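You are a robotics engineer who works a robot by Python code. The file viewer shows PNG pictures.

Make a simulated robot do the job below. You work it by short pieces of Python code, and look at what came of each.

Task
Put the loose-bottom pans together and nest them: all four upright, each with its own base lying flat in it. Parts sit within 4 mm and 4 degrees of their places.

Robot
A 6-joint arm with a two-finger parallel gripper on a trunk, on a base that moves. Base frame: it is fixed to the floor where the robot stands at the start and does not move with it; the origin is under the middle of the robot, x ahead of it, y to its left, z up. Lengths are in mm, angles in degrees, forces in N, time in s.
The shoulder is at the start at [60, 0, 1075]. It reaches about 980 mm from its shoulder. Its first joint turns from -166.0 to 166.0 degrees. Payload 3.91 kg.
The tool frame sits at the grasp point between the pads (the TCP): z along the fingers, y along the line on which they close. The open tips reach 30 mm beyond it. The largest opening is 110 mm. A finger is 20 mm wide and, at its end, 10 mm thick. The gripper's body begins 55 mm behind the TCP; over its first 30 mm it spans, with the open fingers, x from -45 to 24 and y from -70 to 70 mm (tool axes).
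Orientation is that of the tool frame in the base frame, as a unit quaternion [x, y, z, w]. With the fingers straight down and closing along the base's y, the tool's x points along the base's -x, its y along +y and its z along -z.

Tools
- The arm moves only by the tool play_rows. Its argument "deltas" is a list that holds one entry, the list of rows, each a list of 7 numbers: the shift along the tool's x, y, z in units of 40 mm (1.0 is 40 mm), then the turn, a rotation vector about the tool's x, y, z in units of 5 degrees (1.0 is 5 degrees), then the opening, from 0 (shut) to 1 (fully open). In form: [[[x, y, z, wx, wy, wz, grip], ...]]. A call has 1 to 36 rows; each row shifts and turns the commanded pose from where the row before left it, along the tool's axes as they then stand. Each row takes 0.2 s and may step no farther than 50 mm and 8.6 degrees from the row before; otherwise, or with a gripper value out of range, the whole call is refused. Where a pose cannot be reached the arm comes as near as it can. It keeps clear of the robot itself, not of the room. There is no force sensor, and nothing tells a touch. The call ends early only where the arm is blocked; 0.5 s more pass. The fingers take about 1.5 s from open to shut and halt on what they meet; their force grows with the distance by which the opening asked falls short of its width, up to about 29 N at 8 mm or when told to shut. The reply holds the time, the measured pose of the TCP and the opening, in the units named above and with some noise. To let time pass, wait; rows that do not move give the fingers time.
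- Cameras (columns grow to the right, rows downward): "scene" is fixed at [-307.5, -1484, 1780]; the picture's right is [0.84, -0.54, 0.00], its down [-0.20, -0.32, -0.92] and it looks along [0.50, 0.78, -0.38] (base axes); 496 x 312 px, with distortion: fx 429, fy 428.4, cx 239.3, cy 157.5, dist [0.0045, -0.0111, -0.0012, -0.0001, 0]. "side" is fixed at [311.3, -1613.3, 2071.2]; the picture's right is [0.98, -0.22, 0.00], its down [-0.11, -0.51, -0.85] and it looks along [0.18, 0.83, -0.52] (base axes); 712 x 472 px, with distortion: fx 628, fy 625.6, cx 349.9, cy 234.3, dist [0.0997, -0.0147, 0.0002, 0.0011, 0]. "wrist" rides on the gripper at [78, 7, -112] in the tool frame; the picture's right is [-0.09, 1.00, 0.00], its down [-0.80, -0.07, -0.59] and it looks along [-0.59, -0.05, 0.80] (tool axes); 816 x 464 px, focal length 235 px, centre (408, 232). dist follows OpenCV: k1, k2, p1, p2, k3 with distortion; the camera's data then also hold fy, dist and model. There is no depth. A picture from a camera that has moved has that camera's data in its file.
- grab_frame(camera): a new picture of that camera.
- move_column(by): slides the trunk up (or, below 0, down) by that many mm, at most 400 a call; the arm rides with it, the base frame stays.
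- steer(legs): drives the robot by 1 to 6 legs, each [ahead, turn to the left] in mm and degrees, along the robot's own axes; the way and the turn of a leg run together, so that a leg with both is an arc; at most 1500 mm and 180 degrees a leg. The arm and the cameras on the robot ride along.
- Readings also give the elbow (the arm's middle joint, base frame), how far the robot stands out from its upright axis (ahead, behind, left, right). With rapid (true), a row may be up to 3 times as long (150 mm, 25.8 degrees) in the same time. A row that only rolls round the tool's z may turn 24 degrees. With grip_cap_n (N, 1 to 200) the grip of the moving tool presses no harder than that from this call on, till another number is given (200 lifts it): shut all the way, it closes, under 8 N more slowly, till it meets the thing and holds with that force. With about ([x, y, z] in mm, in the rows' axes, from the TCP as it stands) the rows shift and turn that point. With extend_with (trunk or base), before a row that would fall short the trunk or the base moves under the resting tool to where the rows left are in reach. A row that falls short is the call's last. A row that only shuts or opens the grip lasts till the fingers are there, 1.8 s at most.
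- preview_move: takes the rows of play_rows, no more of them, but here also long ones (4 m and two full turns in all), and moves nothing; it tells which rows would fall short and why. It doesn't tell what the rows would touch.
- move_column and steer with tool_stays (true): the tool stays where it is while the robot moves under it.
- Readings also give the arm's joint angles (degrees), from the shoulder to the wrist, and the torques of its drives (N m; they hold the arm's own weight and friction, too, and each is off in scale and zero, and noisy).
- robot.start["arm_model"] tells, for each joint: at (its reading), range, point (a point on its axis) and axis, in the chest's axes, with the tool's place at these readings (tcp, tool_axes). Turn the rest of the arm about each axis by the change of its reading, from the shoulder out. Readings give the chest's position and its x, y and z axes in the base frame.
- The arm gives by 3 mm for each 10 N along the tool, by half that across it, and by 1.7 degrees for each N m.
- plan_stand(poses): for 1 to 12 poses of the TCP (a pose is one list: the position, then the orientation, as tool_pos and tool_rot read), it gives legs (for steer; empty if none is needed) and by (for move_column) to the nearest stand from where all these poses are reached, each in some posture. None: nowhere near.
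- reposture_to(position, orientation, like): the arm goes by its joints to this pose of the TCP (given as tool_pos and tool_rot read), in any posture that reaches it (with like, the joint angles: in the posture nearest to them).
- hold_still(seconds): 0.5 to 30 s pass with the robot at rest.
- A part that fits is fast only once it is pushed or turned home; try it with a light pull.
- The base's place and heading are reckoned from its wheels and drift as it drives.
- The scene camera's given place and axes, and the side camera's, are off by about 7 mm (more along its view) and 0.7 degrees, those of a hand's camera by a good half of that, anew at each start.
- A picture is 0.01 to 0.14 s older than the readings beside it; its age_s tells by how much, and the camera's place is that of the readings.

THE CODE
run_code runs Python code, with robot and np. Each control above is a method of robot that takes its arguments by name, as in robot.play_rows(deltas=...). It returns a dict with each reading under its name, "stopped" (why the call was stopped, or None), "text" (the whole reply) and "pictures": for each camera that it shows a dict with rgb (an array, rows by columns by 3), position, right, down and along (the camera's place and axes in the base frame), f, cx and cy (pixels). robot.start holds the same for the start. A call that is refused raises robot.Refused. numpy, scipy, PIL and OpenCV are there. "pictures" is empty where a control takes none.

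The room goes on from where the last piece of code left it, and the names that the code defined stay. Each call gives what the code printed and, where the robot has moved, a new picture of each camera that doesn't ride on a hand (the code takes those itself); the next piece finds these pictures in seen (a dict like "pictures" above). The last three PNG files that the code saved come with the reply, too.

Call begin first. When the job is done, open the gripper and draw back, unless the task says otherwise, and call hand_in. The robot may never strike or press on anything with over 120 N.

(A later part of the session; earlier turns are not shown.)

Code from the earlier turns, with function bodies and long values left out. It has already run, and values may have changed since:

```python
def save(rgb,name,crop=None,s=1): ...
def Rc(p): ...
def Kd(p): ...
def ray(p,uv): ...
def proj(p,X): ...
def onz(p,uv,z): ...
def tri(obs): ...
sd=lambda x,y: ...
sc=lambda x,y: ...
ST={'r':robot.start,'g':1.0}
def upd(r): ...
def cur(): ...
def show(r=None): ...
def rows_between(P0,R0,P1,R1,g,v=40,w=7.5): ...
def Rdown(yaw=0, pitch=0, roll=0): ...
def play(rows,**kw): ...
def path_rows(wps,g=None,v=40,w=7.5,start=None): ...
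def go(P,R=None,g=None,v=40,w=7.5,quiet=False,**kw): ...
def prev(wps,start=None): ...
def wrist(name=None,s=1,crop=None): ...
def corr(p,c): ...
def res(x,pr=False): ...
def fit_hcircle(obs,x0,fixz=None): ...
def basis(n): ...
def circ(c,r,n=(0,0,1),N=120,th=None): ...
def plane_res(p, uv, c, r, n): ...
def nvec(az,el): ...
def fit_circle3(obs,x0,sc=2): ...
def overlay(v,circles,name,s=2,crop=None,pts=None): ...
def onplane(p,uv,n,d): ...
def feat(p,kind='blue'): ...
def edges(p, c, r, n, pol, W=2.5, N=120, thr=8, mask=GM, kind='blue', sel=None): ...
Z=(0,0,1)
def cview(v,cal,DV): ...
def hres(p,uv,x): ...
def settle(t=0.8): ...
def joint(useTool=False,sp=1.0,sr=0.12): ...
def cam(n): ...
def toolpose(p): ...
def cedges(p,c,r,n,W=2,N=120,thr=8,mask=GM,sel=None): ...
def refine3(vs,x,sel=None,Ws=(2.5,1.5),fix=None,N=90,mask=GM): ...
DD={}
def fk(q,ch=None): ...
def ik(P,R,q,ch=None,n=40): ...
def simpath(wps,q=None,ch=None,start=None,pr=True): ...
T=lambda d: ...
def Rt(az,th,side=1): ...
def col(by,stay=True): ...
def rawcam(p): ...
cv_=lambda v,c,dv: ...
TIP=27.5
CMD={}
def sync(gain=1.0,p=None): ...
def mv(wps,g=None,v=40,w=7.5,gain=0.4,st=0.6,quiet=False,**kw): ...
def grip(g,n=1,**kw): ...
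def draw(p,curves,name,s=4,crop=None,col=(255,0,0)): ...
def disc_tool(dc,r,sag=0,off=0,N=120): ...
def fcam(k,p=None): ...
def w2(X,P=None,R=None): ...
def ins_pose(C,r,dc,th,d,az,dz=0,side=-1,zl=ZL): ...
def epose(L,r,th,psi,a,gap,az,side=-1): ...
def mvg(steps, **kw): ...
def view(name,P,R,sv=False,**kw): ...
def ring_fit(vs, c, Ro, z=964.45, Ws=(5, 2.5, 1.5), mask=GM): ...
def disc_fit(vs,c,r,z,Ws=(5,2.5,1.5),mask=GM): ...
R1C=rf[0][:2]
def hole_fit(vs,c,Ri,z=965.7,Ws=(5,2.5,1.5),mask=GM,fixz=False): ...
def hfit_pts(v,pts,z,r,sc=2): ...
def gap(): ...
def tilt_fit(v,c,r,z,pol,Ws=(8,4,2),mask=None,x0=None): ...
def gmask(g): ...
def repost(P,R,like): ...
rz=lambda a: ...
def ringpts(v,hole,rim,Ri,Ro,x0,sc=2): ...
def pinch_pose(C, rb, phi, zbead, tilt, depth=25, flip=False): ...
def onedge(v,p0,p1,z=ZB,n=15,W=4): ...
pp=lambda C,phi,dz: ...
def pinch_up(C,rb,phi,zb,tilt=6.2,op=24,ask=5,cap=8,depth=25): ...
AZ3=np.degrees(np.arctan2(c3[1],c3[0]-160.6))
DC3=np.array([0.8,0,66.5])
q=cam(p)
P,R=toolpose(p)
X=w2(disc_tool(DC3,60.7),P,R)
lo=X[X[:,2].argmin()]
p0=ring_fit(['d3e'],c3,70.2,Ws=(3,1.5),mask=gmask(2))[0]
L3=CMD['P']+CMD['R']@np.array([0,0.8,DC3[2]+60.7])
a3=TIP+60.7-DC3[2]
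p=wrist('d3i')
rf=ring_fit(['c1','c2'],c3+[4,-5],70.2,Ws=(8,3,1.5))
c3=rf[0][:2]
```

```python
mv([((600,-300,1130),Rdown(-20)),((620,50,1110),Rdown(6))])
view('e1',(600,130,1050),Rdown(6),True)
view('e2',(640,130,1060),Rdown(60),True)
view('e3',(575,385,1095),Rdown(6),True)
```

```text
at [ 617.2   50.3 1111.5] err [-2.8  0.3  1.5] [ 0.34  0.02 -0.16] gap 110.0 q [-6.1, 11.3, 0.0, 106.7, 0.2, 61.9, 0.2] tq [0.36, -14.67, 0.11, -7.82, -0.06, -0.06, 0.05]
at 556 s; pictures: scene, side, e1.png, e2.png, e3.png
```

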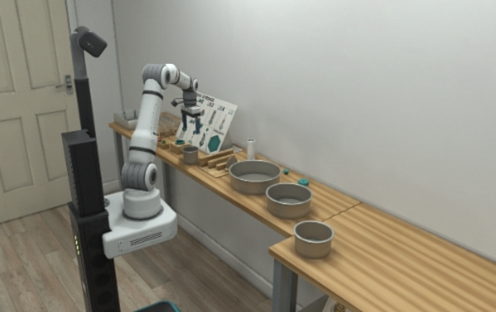

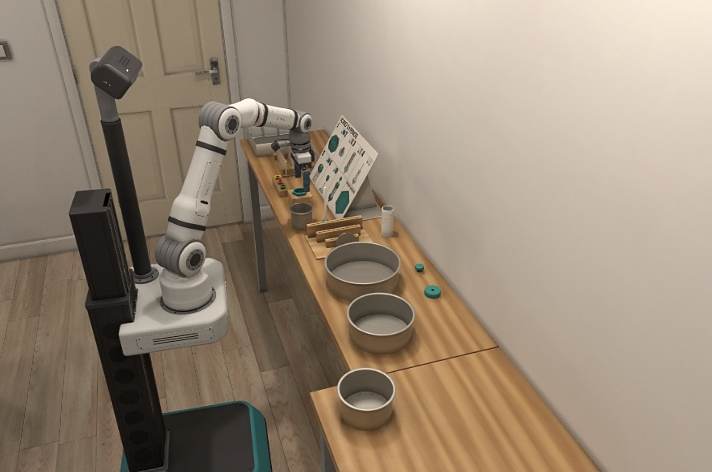

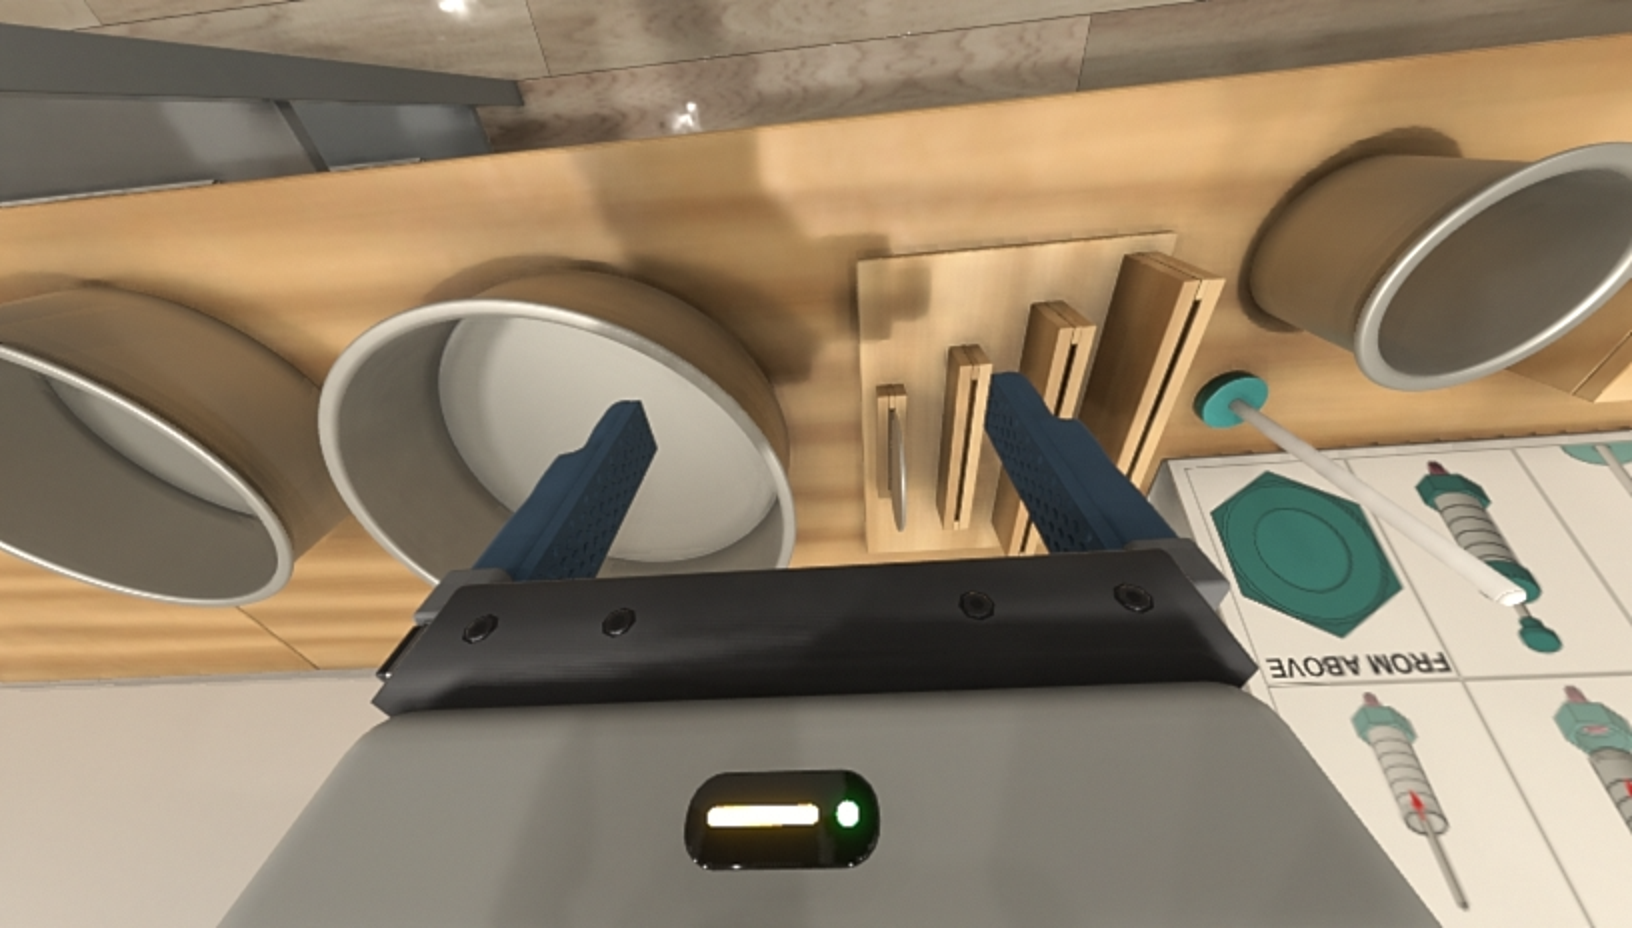

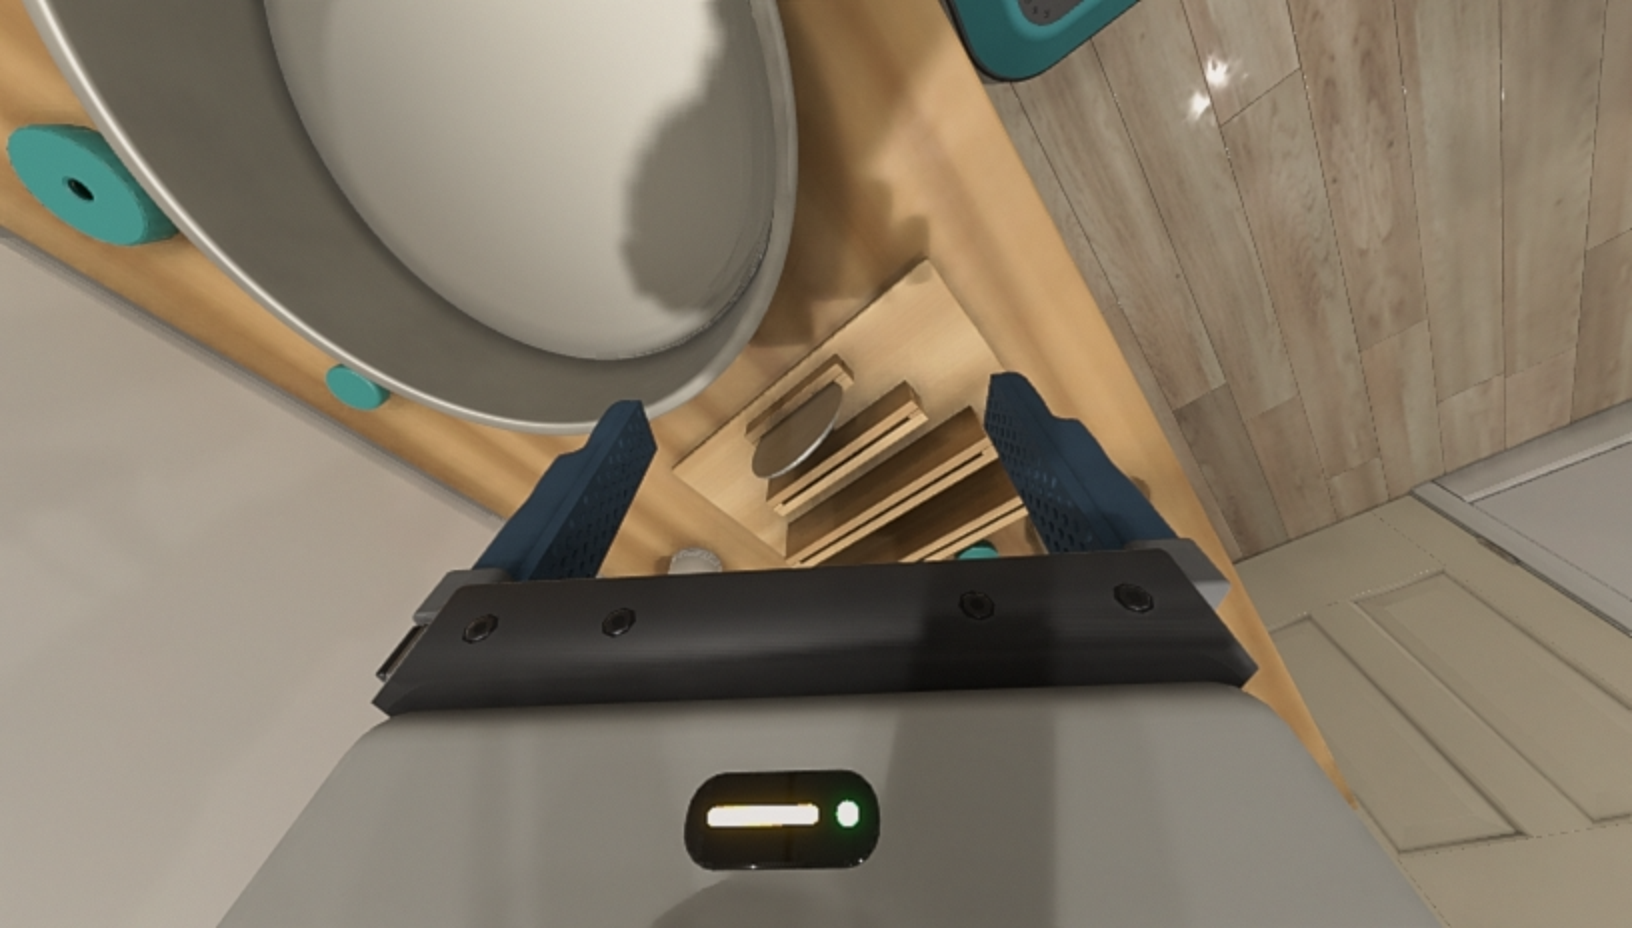

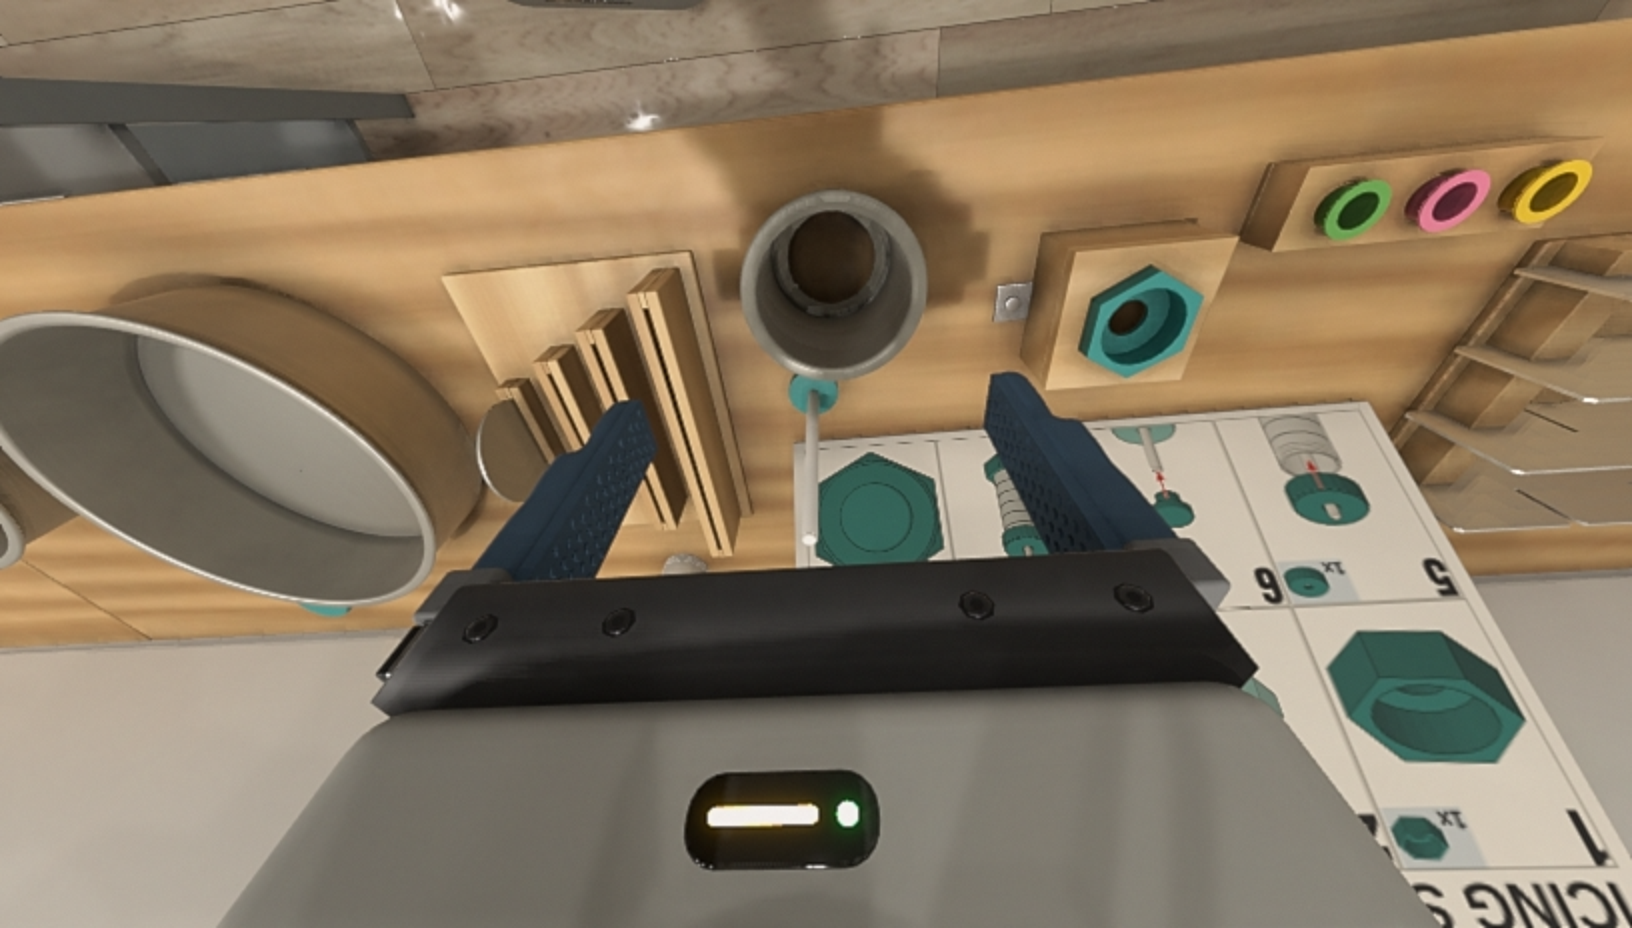

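```python
T=lambda d:tri([(cam(v),np.array(uv)/2) for v,uv in d.items()])
BC=T({'e1':(859,263),'e2':(928,261),'e3':(443,276),'v7':(799,79),'v8':(587,197)});print('corner',BC)
print('corner D',T({'e1':(868,553),'e2':(675,467),'v7':(822,360),'v4':(1085,360)}))
print('corner E',T({'e1':(1175,233),'e3':(691,252),'v7':(1022,53),'v8':(779,176)}))
print('rail4 top near',T({'e1':(878,398),'e2':(842,373),'e3':(498,389)}))
print('rail3 top near',T({'e1':(960,367),'e2':(916,399),'e3':(535,364)}))
print('rail2 top near',T({'e1':(1059,329),'e3':(577,331)}))
print('rail1 top near',T({'e1':(1186,283),'e3':(628,293)}))
x=DD[4][0].copy();x[0]+=0.8
D4=refine3(['e1','e2','e3'],x,sel=lambda X:X[2]>925);print(D4)
rf=ring_fit(['e3'],(567.9,392.3),44.8);print(rf,ring_fit(['v7','v8','v9','d1a'],(567,392.3),44.8));c4=rf[0][:2]
print(ring_fit(['e1','e2','e3'],R1C,121))
overlay('e3',[((*c4,964.5),44.8,Z),((*c4,892.3),26.7,Z)],'a.png',8,(360,85,480,205))
```

```text
corner (array([581.77, 150.8 , 897.76]), [1.0, 1.2, 0.5, 1.0, 0.3])
corner D (array([794.58, 173.22, 899.53]), [1.0, 2.0, 0.5, 0.7])
corner E (array([564.31, 307.2 , 894.78]), [0.7, 0.6, 0.9, 0.8])
rail4 top near (array([650.34, 168.26, 917.05]), [3.4, 3.3, 1.2])
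rail3 top near (array([625.26, 205.59, 925.38]), [1.2, 1.6, 1.2])
rail2 top near (array([600.42, 244.16, 934.92]), [0.2, 0.2])
rail1 top near (array([574.25, 284.  , 947.71]), [0.6, 0.6])
(array([688.41, 177.31, 934.49,  35.31,  95.55,  -2.64]), np.float64(0.36172454041963475), [43, 51, 35])
(array([567.06, 392.31, 964.9 ]), np.float64(0.4474207735772865), 113) (array([566.87, 392.45, 965.83]), np.float64(0.34702639024020177), 550)
(array([704.67,  -1.1 , 965.15]), np.float64(0.37798056892340975), 287)
at 556 s; pictures: a.png
```

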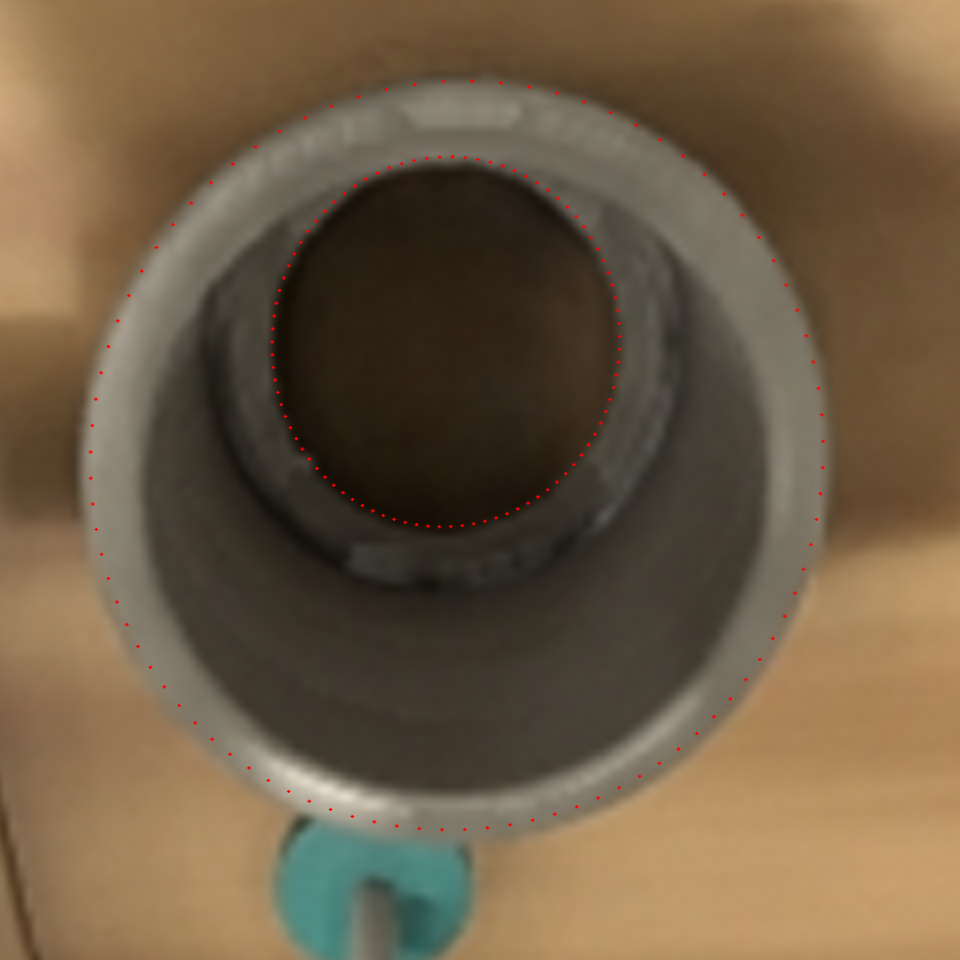

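```python
c4=np.array([567.0,392.4]);R1C=np.array([704.6,-1.2])
mv([((600,300,1130),Rdown(6)),((688.3,178.6,1080),Rdown(6))],g=0.2)
mv(((688.3,178.6,1010),Rdown(6)),v=12)
p=wrist('d4a');q=cam(p)
draw(q,[circ(D4[0][:3],35.3,nvec(*D4[0][4:])),np.array([[688.3,178.6,968.5]])],'a.png',6,(340,90,480,260),None)
```

```text
at [ 688.4  177.9 1079.6] err [ 0.1 -0.7 -0.4] [-0.01  0.11 -0.04] gap 22.3 q [-18.7, 26.1, 0.0, 90.1, -0.1, 63.9, 12.7] tq [-0.04, -20.27, 0.19, -7.86, -0.08, -0.06, 0.07]
at [ 690.1  178.4 1010.1] err [ 1.8 -0.2  0.1] [-0.01  0.11 -0.04] gap 22.3 q [-18.7, 30.4, 0.0, 94.7, -0.1, 55.0, 12.7] tq [0.25, -21.27, 0.04, -7.76, -0.09, -0.08, 0.06]
at 561 s; pictures: scene, side, d4a.png, a.png
```

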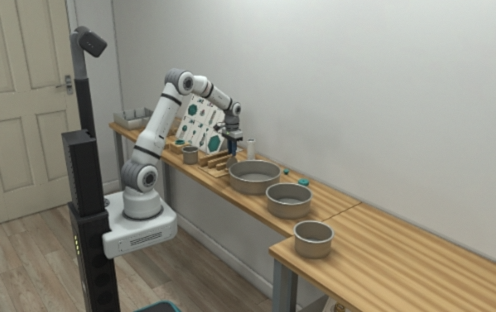

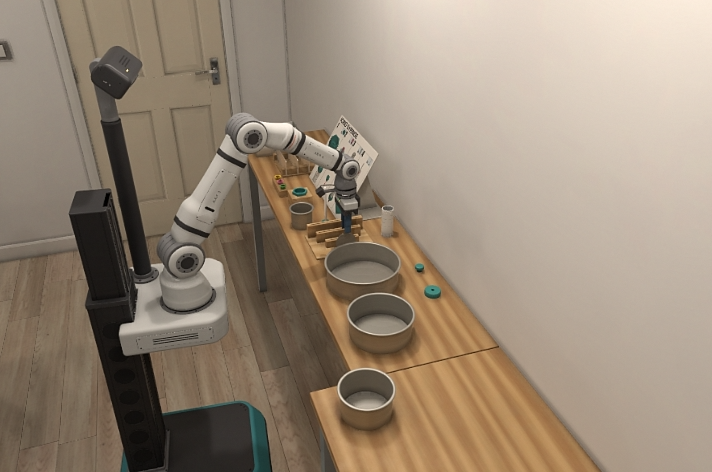

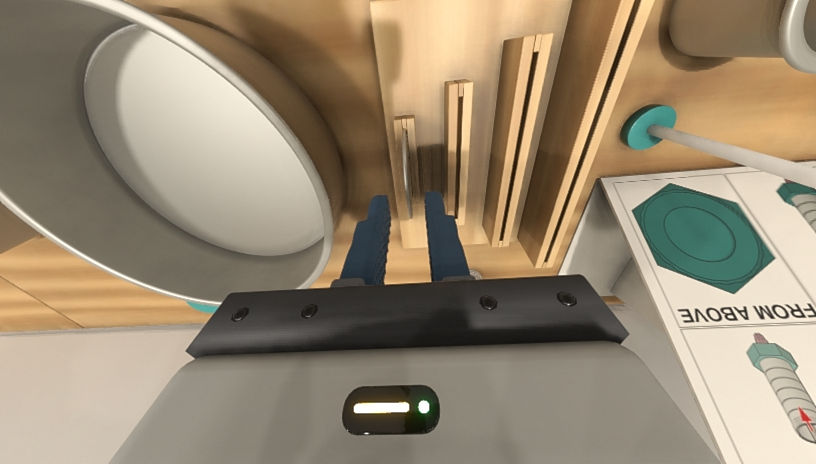

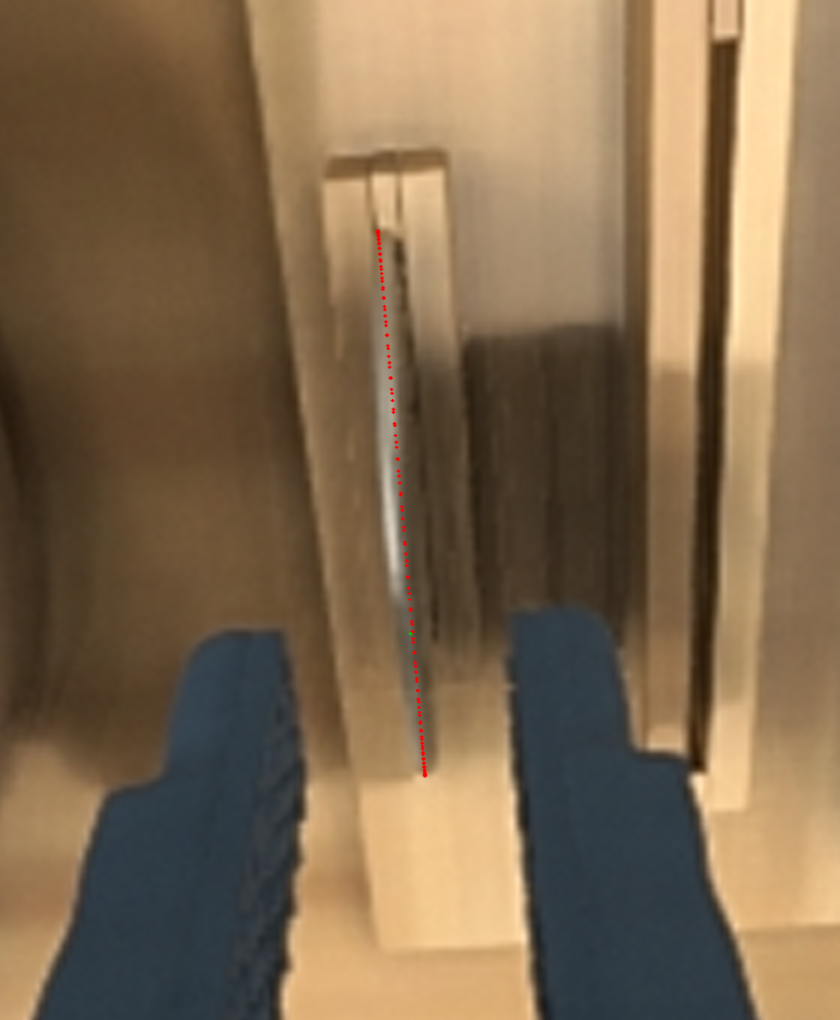

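```python
import inspect
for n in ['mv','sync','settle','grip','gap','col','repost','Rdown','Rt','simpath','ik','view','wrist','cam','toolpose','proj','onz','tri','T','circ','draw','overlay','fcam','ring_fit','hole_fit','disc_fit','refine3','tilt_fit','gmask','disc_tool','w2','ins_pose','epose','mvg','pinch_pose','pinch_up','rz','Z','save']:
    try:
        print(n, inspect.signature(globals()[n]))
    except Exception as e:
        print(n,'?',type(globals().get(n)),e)
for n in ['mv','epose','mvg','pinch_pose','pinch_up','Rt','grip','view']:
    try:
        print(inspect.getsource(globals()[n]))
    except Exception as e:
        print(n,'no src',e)
print(CMD, gap())
```

```text
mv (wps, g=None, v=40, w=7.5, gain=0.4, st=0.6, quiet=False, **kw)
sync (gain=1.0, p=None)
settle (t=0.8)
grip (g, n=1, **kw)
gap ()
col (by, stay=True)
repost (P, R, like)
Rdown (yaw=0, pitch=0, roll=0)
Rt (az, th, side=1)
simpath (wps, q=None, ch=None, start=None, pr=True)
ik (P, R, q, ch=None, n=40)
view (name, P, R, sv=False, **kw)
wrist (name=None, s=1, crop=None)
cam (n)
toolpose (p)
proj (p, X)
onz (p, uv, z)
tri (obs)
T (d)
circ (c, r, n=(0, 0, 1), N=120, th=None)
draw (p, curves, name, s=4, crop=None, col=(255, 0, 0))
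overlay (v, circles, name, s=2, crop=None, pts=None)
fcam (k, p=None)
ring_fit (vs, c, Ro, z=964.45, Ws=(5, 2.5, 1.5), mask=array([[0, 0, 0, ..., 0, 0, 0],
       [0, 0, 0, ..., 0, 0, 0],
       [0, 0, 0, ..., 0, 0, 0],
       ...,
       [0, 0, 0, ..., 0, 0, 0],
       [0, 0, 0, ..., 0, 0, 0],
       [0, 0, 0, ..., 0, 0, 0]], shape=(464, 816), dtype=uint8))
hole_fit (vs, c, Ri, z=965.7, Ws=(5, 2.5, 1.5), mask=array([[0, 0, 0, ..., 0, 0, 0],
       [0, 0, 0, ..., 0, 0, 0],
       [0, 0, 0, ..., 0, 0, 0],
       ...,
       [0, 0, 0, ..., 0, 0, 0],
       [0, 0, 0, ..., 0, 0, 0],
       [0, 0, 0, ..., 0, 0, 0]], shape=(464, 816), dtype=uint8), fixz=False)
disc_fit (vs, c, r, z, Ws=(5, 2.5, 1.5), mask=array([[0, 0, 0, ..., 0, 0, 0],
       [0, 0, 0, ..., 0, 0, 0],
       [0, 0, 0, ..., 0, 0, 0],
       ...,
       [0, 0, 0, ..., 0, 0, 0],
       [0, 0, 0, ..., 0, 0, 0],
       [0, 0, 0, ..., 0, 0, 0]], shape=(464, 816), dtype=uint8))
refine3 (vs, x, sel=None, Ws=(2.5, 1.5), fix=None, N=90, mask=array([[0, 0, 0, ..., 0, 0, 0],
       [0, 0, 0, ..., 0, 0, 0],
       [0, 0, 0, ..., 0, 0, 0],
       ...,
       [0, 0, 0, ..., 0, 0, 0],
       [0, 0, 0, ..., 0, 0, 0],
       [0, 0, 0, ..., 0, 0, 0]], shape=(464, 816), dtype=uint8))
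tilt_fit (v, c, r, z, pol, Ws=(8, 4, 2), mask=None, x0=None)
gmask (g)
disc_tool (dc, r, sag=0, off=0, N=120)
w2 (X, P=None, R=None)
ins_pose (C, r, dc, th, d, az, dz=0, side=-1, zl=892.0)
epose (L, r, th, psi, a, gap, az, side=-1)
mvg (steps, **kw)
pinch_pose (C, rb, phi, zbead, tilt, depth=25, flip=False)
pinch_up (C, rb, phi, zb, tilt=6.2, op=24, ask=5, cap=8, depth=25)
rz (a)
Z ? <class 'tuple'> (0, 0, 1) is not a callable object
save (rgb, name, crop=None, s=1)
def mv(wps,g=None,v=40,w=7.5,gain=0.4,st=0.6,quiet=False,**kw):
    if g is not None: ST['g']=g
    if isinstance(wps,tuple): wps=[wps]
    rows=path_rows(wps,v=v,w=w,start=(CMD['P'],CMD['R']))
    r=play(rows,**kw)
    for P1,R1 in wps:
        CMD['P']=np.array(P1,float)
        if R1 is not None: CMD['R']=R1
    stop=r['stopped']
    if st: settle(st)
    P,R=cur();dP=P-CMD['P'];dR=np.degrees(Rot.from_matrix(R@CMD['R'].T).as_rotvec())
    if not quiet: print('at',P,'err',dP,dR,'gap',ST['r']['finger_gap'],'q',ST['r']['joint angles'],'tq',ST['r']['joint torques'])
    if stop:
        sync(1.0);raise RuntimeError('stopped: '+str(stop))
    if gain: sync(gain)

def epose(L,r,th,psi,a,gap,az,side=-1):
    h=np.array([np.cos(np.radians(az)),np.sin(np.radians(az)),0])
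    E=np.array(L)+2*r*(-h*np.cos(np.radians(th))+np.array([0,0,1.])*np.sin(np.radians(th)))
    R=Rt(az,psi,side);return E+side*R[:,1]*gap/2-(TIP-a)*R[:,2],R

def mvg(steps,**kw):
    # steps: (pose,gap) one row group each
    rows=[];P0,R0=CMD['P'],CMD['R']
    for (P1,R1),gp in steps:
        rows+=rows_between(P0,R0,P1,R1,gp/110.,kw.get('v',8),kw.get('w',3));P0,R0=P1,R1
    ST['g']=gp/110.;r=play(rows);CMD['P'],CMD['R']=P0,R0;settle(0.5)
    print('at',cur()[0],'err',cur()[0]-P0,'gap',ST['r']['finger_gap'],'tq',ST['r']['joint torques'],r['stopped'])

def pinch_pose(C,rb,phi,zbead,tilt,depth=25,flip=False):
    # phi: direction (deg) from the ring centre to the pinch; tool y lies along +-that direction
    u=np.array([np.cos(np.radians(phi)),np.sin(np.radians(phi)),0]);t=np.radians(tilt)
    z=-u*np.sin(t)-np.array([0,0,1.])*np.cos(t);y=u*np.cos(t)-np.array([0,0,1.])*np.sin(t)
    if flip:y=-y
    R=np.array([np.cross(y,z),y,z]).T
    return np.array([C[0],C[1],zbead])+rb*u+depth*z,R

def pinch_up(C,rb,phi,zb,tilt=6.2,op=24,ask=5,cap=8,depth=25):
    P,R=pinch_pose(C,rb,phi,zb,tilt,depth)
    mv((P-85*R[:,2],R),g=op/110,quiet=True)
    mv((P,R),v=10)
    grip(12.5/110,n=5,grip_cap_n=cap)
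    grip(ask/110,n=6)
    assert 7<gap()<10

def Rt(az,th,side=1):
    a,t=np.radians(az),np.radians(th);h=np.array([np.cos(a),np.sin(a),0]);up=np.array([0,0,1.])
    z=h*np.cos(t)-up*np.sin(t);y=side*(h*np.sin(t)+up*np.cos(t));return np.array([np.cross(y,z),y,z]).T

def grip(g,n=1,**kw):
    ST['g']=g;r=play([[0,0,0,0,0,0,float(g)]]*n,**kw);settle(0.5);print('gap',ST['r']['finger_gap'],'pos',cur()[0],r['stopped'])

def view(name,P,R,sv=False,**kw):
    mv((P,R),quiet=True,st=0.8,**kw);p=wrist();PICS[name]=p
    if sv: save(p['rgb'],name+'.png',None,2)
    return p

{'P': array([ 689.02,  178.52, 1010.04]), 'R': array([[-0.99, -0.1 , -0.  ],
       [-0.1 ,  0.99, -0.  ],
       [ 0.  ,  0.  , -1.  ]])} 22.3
at 561 s; pictures: none, as the robot has not moved
```

```python
p=wrist(); save(p['rgb'],'w.png',None,2)
s=robot.grab_frame(camera='side')['pictures']['side']; save(s['rgb'],'s.png',None,2)
s2=robot.grab_frame(camera='scene')['pictures']['scene']; save(s2['rgb'],'s2.png',None,2)
print(cur(), ST['r']['joint angles'])
```

```text
(array([ 690.1,  178.4, 1010.1]), array([[-0.99, -0.1 , -0.  ],
       [-0.1 ,  0.99, -0.  ],
       [ 0.  ,  0.  , -1.  ]])) [-18.7, 30.4, 0.0, 94.7, -0.1, 55.0, 12.7]
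at 561 s; pictures: w.png, s.png, s2.png
```

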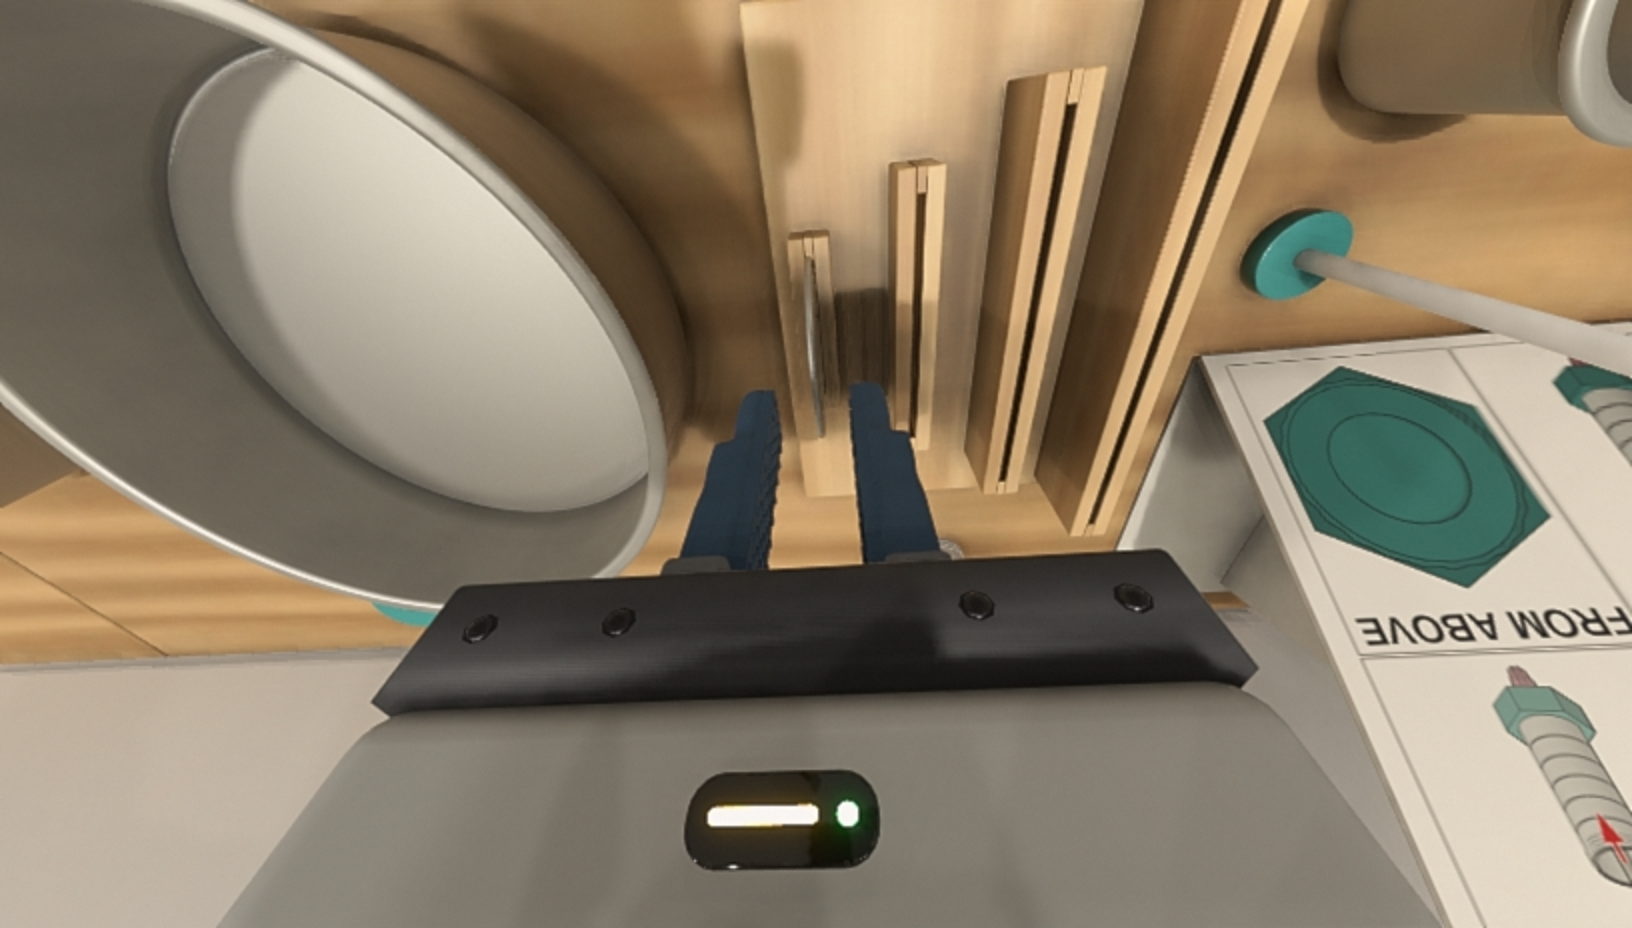

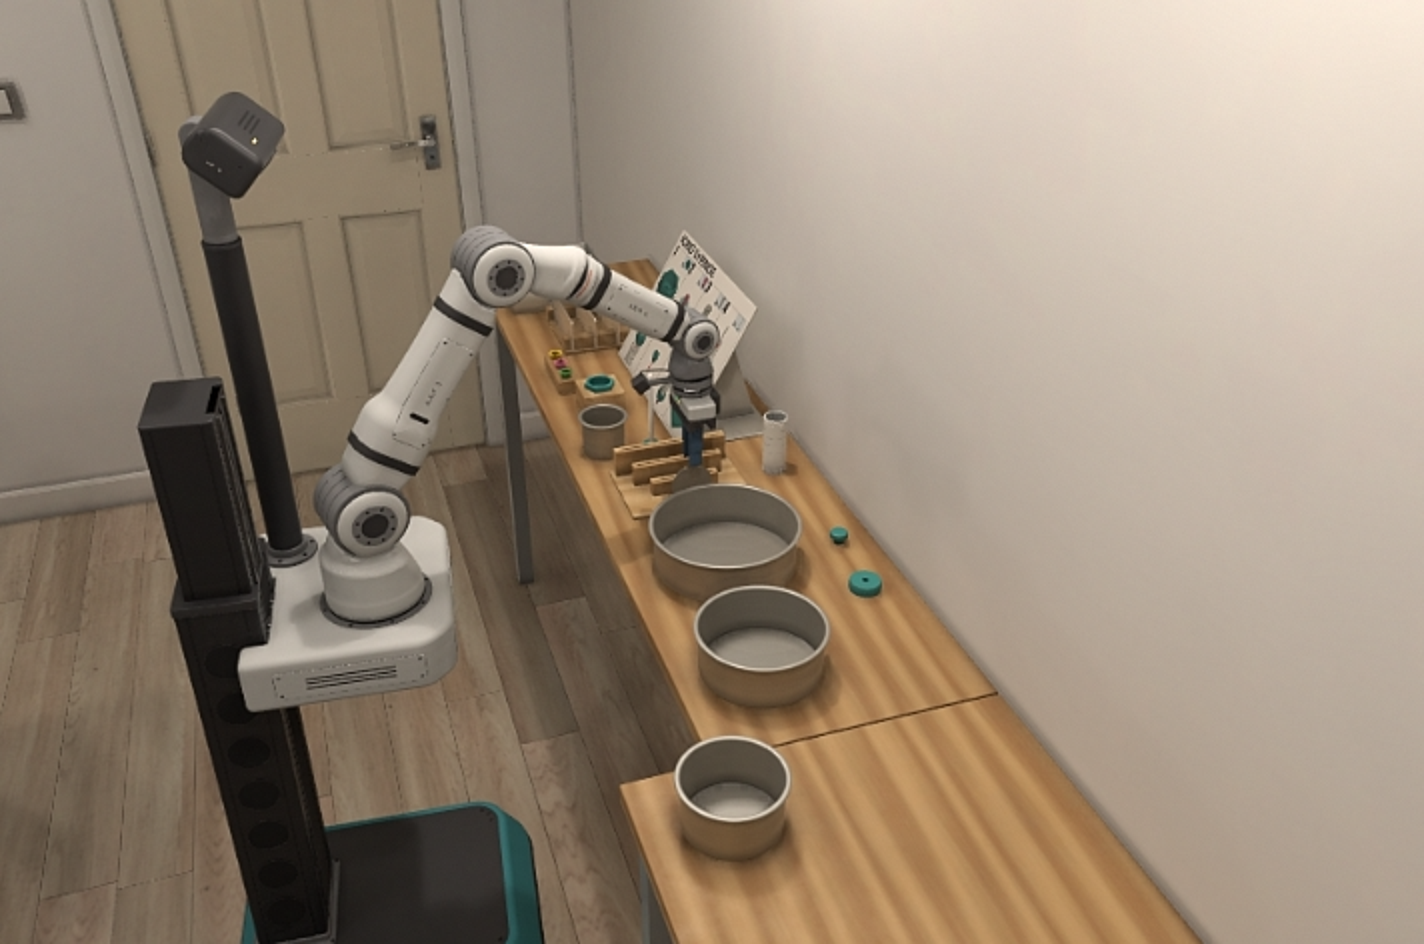

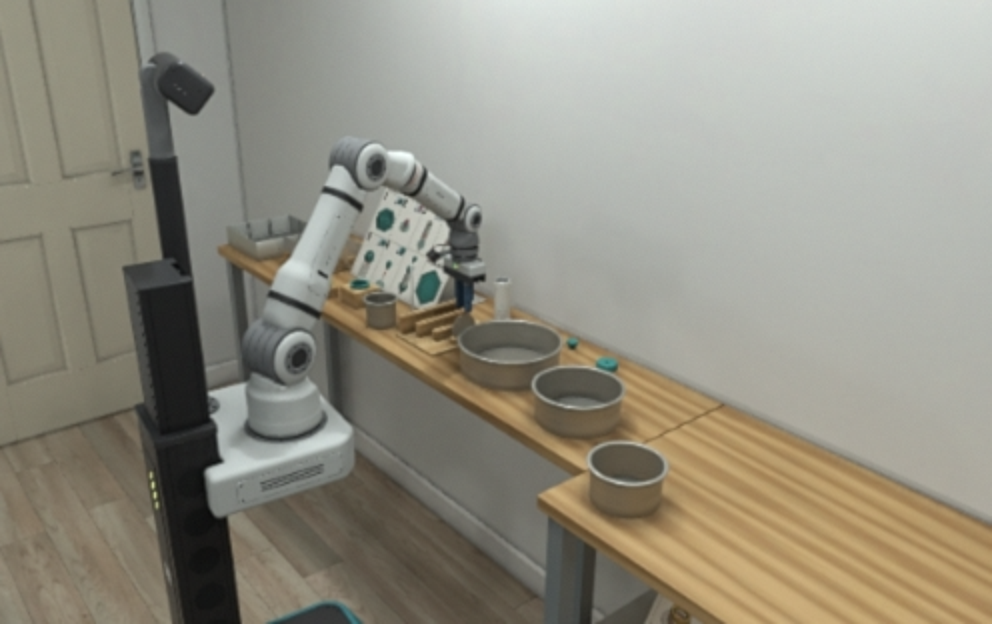

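```python
R6=Rdown(6)
mv((np.array([688.3,178.1,995.]),R6),v=12)
mv((np.array([688.3,178.1,981.]),R6),v=10)
p=wrist(); save(p['rgb'],'w0.png',(308,100,508,300),5)
grip(6/110,n=2); grip(0,n=4,grip_cap_n=20)
p=wrist(); save(p['rgb'],'w1.png',(308,100,508,300),5)
```

```text
at [688.3 178.5 997.1] err [0.  0.4 2.1] [-0.01  0.11 -0.04] gap 22.3 q [-18.7, 31.3, 0.0, 95.8, -0.1, 53.0, 12.7] tq [0.22, -20.84, -0.03, -7.32, -0.06, -0.07, 0.03]
at [687.5 178.  980.4] err [-0.8 -0.1 -0.6] [-0.2  -0.58  0.07] gap 22.3 q [-18.7, 32.2, 0.0, 97.0, -0.2, 50.4, 12.8] tq [0.2, -21.31, 0.11, -7.3, -0.08, -0.03, 0.05]
gap 6.9 pos [687.6 178.1 980.1] None
gap 1.0 pos [687.6 177.9 980.2] None
at 567 s; pictures: scene, side, w0.png, w1.png
```

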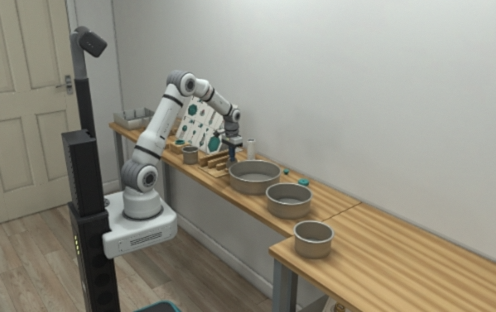

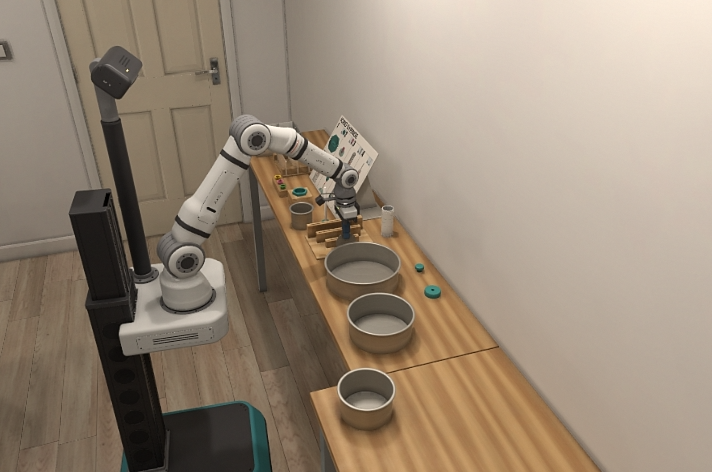

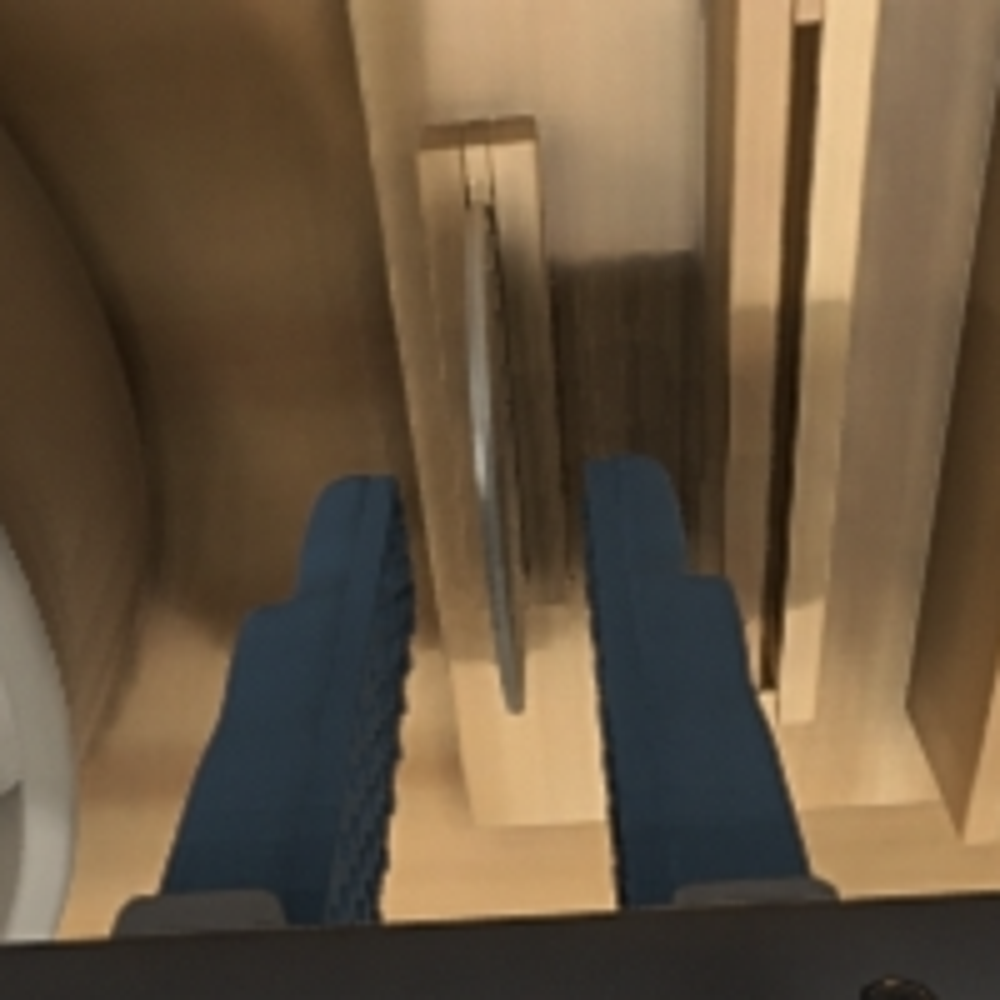

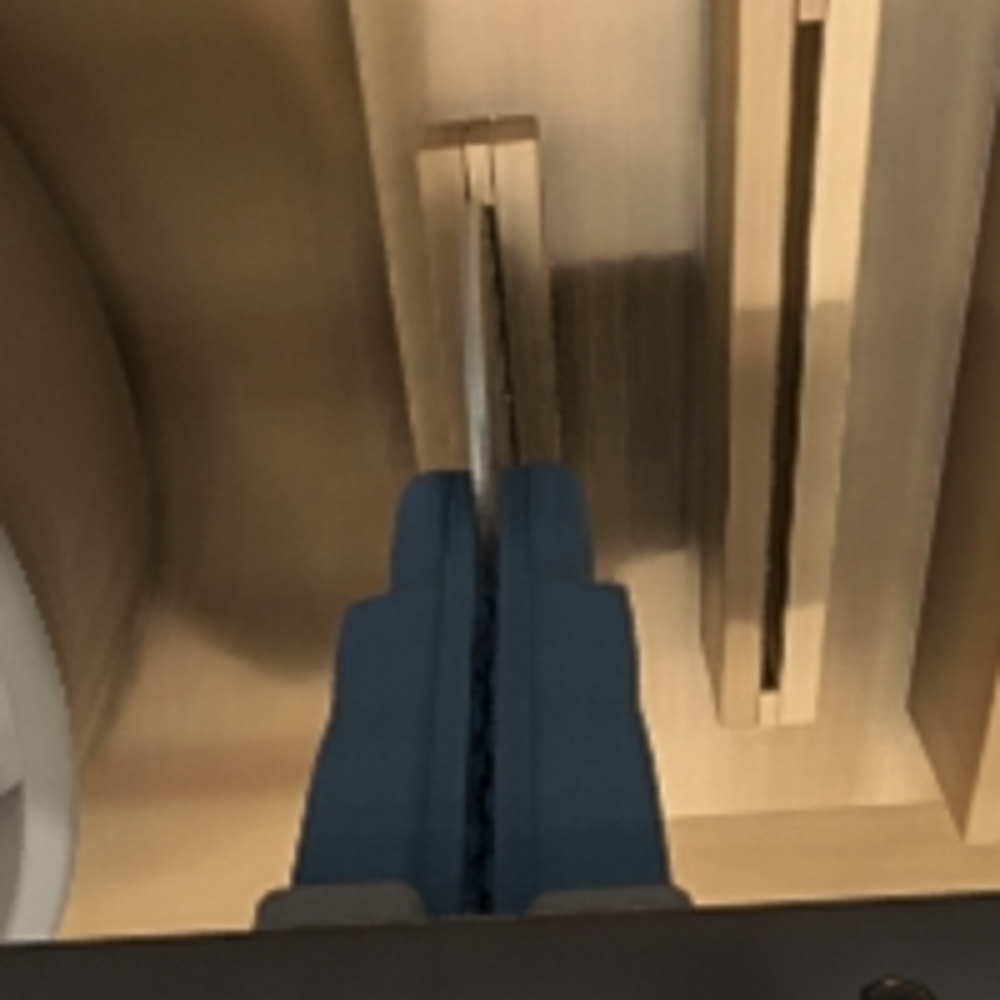

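```python
mv((np.array([688.3,178.1,1006.]),R6),v=10,gain=0)
mv((np.array([688.3,178.1,1090.]),R6),v=30)
p=wrist(); save(p['rgb'],'w1.png',(308,100,508,300),5)
DC4=np.array([0.,0,47.0]);r4=35.3
L4=np.array([626.8,178.4,897.5]);AZ4=21
a0=TIP-(DC4[2]-r4);print('a0',a0)
Pl,Rl=epose(L4,r4,50,50,a0,0,AZ4);print(Pl,Rl)
print(ST['r'].keys())
print(R6, Rt(96,90,-1), Rt(96,90,1),Rt(21,90,-1))
```

```text
at [ 687.7  176.8 1006.6] err [-0.6 -1.3  0.6] [ 0.35 -0.1  -0.04] gap 1.0 q [-18.5, 30.4, 0.0, 95.5, 0.3, 53.9, 12.3] tq [0.2, -20.72, 0.03, -7.43, -0.05, -0.06, 0.04]
at [ 686.7  177.9 1090. ] err [-1.6 -0.2  0. ] [ 0.35 -0.1  -0.04] gap 1.0 q [-18.6, 25.3, 0.0, 89.8, 0.2, 64.7, 12.4] tq [0.11, -19.47, -0.05, -8.11, -0.06, -0.07, 0.06]
a0 15.799999999999997
[577.41 159.44 960.55] [[ 0.36 -0.72  0.6 ]
 [-0.93 -0.27  0.23]
 [ 0.   -0.64 -0.77]]
dict_keys(['stopped', 'text', 'clock', 'tool_pos', 'tool_rot', 'finger_gap', 'joint angles', 'joint torques', 'elbow', 'trunk travel left (down, up)', 'robot x, y, heading', 'stands out', 'chest position', 'chest axes', 'pictures'])
[[-0.99 -0.1   0.  ]
 [-0.1   0.99  0.  ]
 [ 0.    0.   -1.  ]] [[ 0.99  0.1  -0.  ]
 [ 0.1  -0.99  0.  ]
 [ 0.   -0.   -1.  ]] [[-0.99 -0.1  -0.  ]
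 [-0.1   0.99  0.  ]
 [ 0.    0.   -1.  ]] [[ 0.36 -0.93  0.  ]
 [-0.93 -0.36  0.  ]
 [ 0.   -0.   -1.  ]]
at 570 s; pictures: scene, side, w1.png
```

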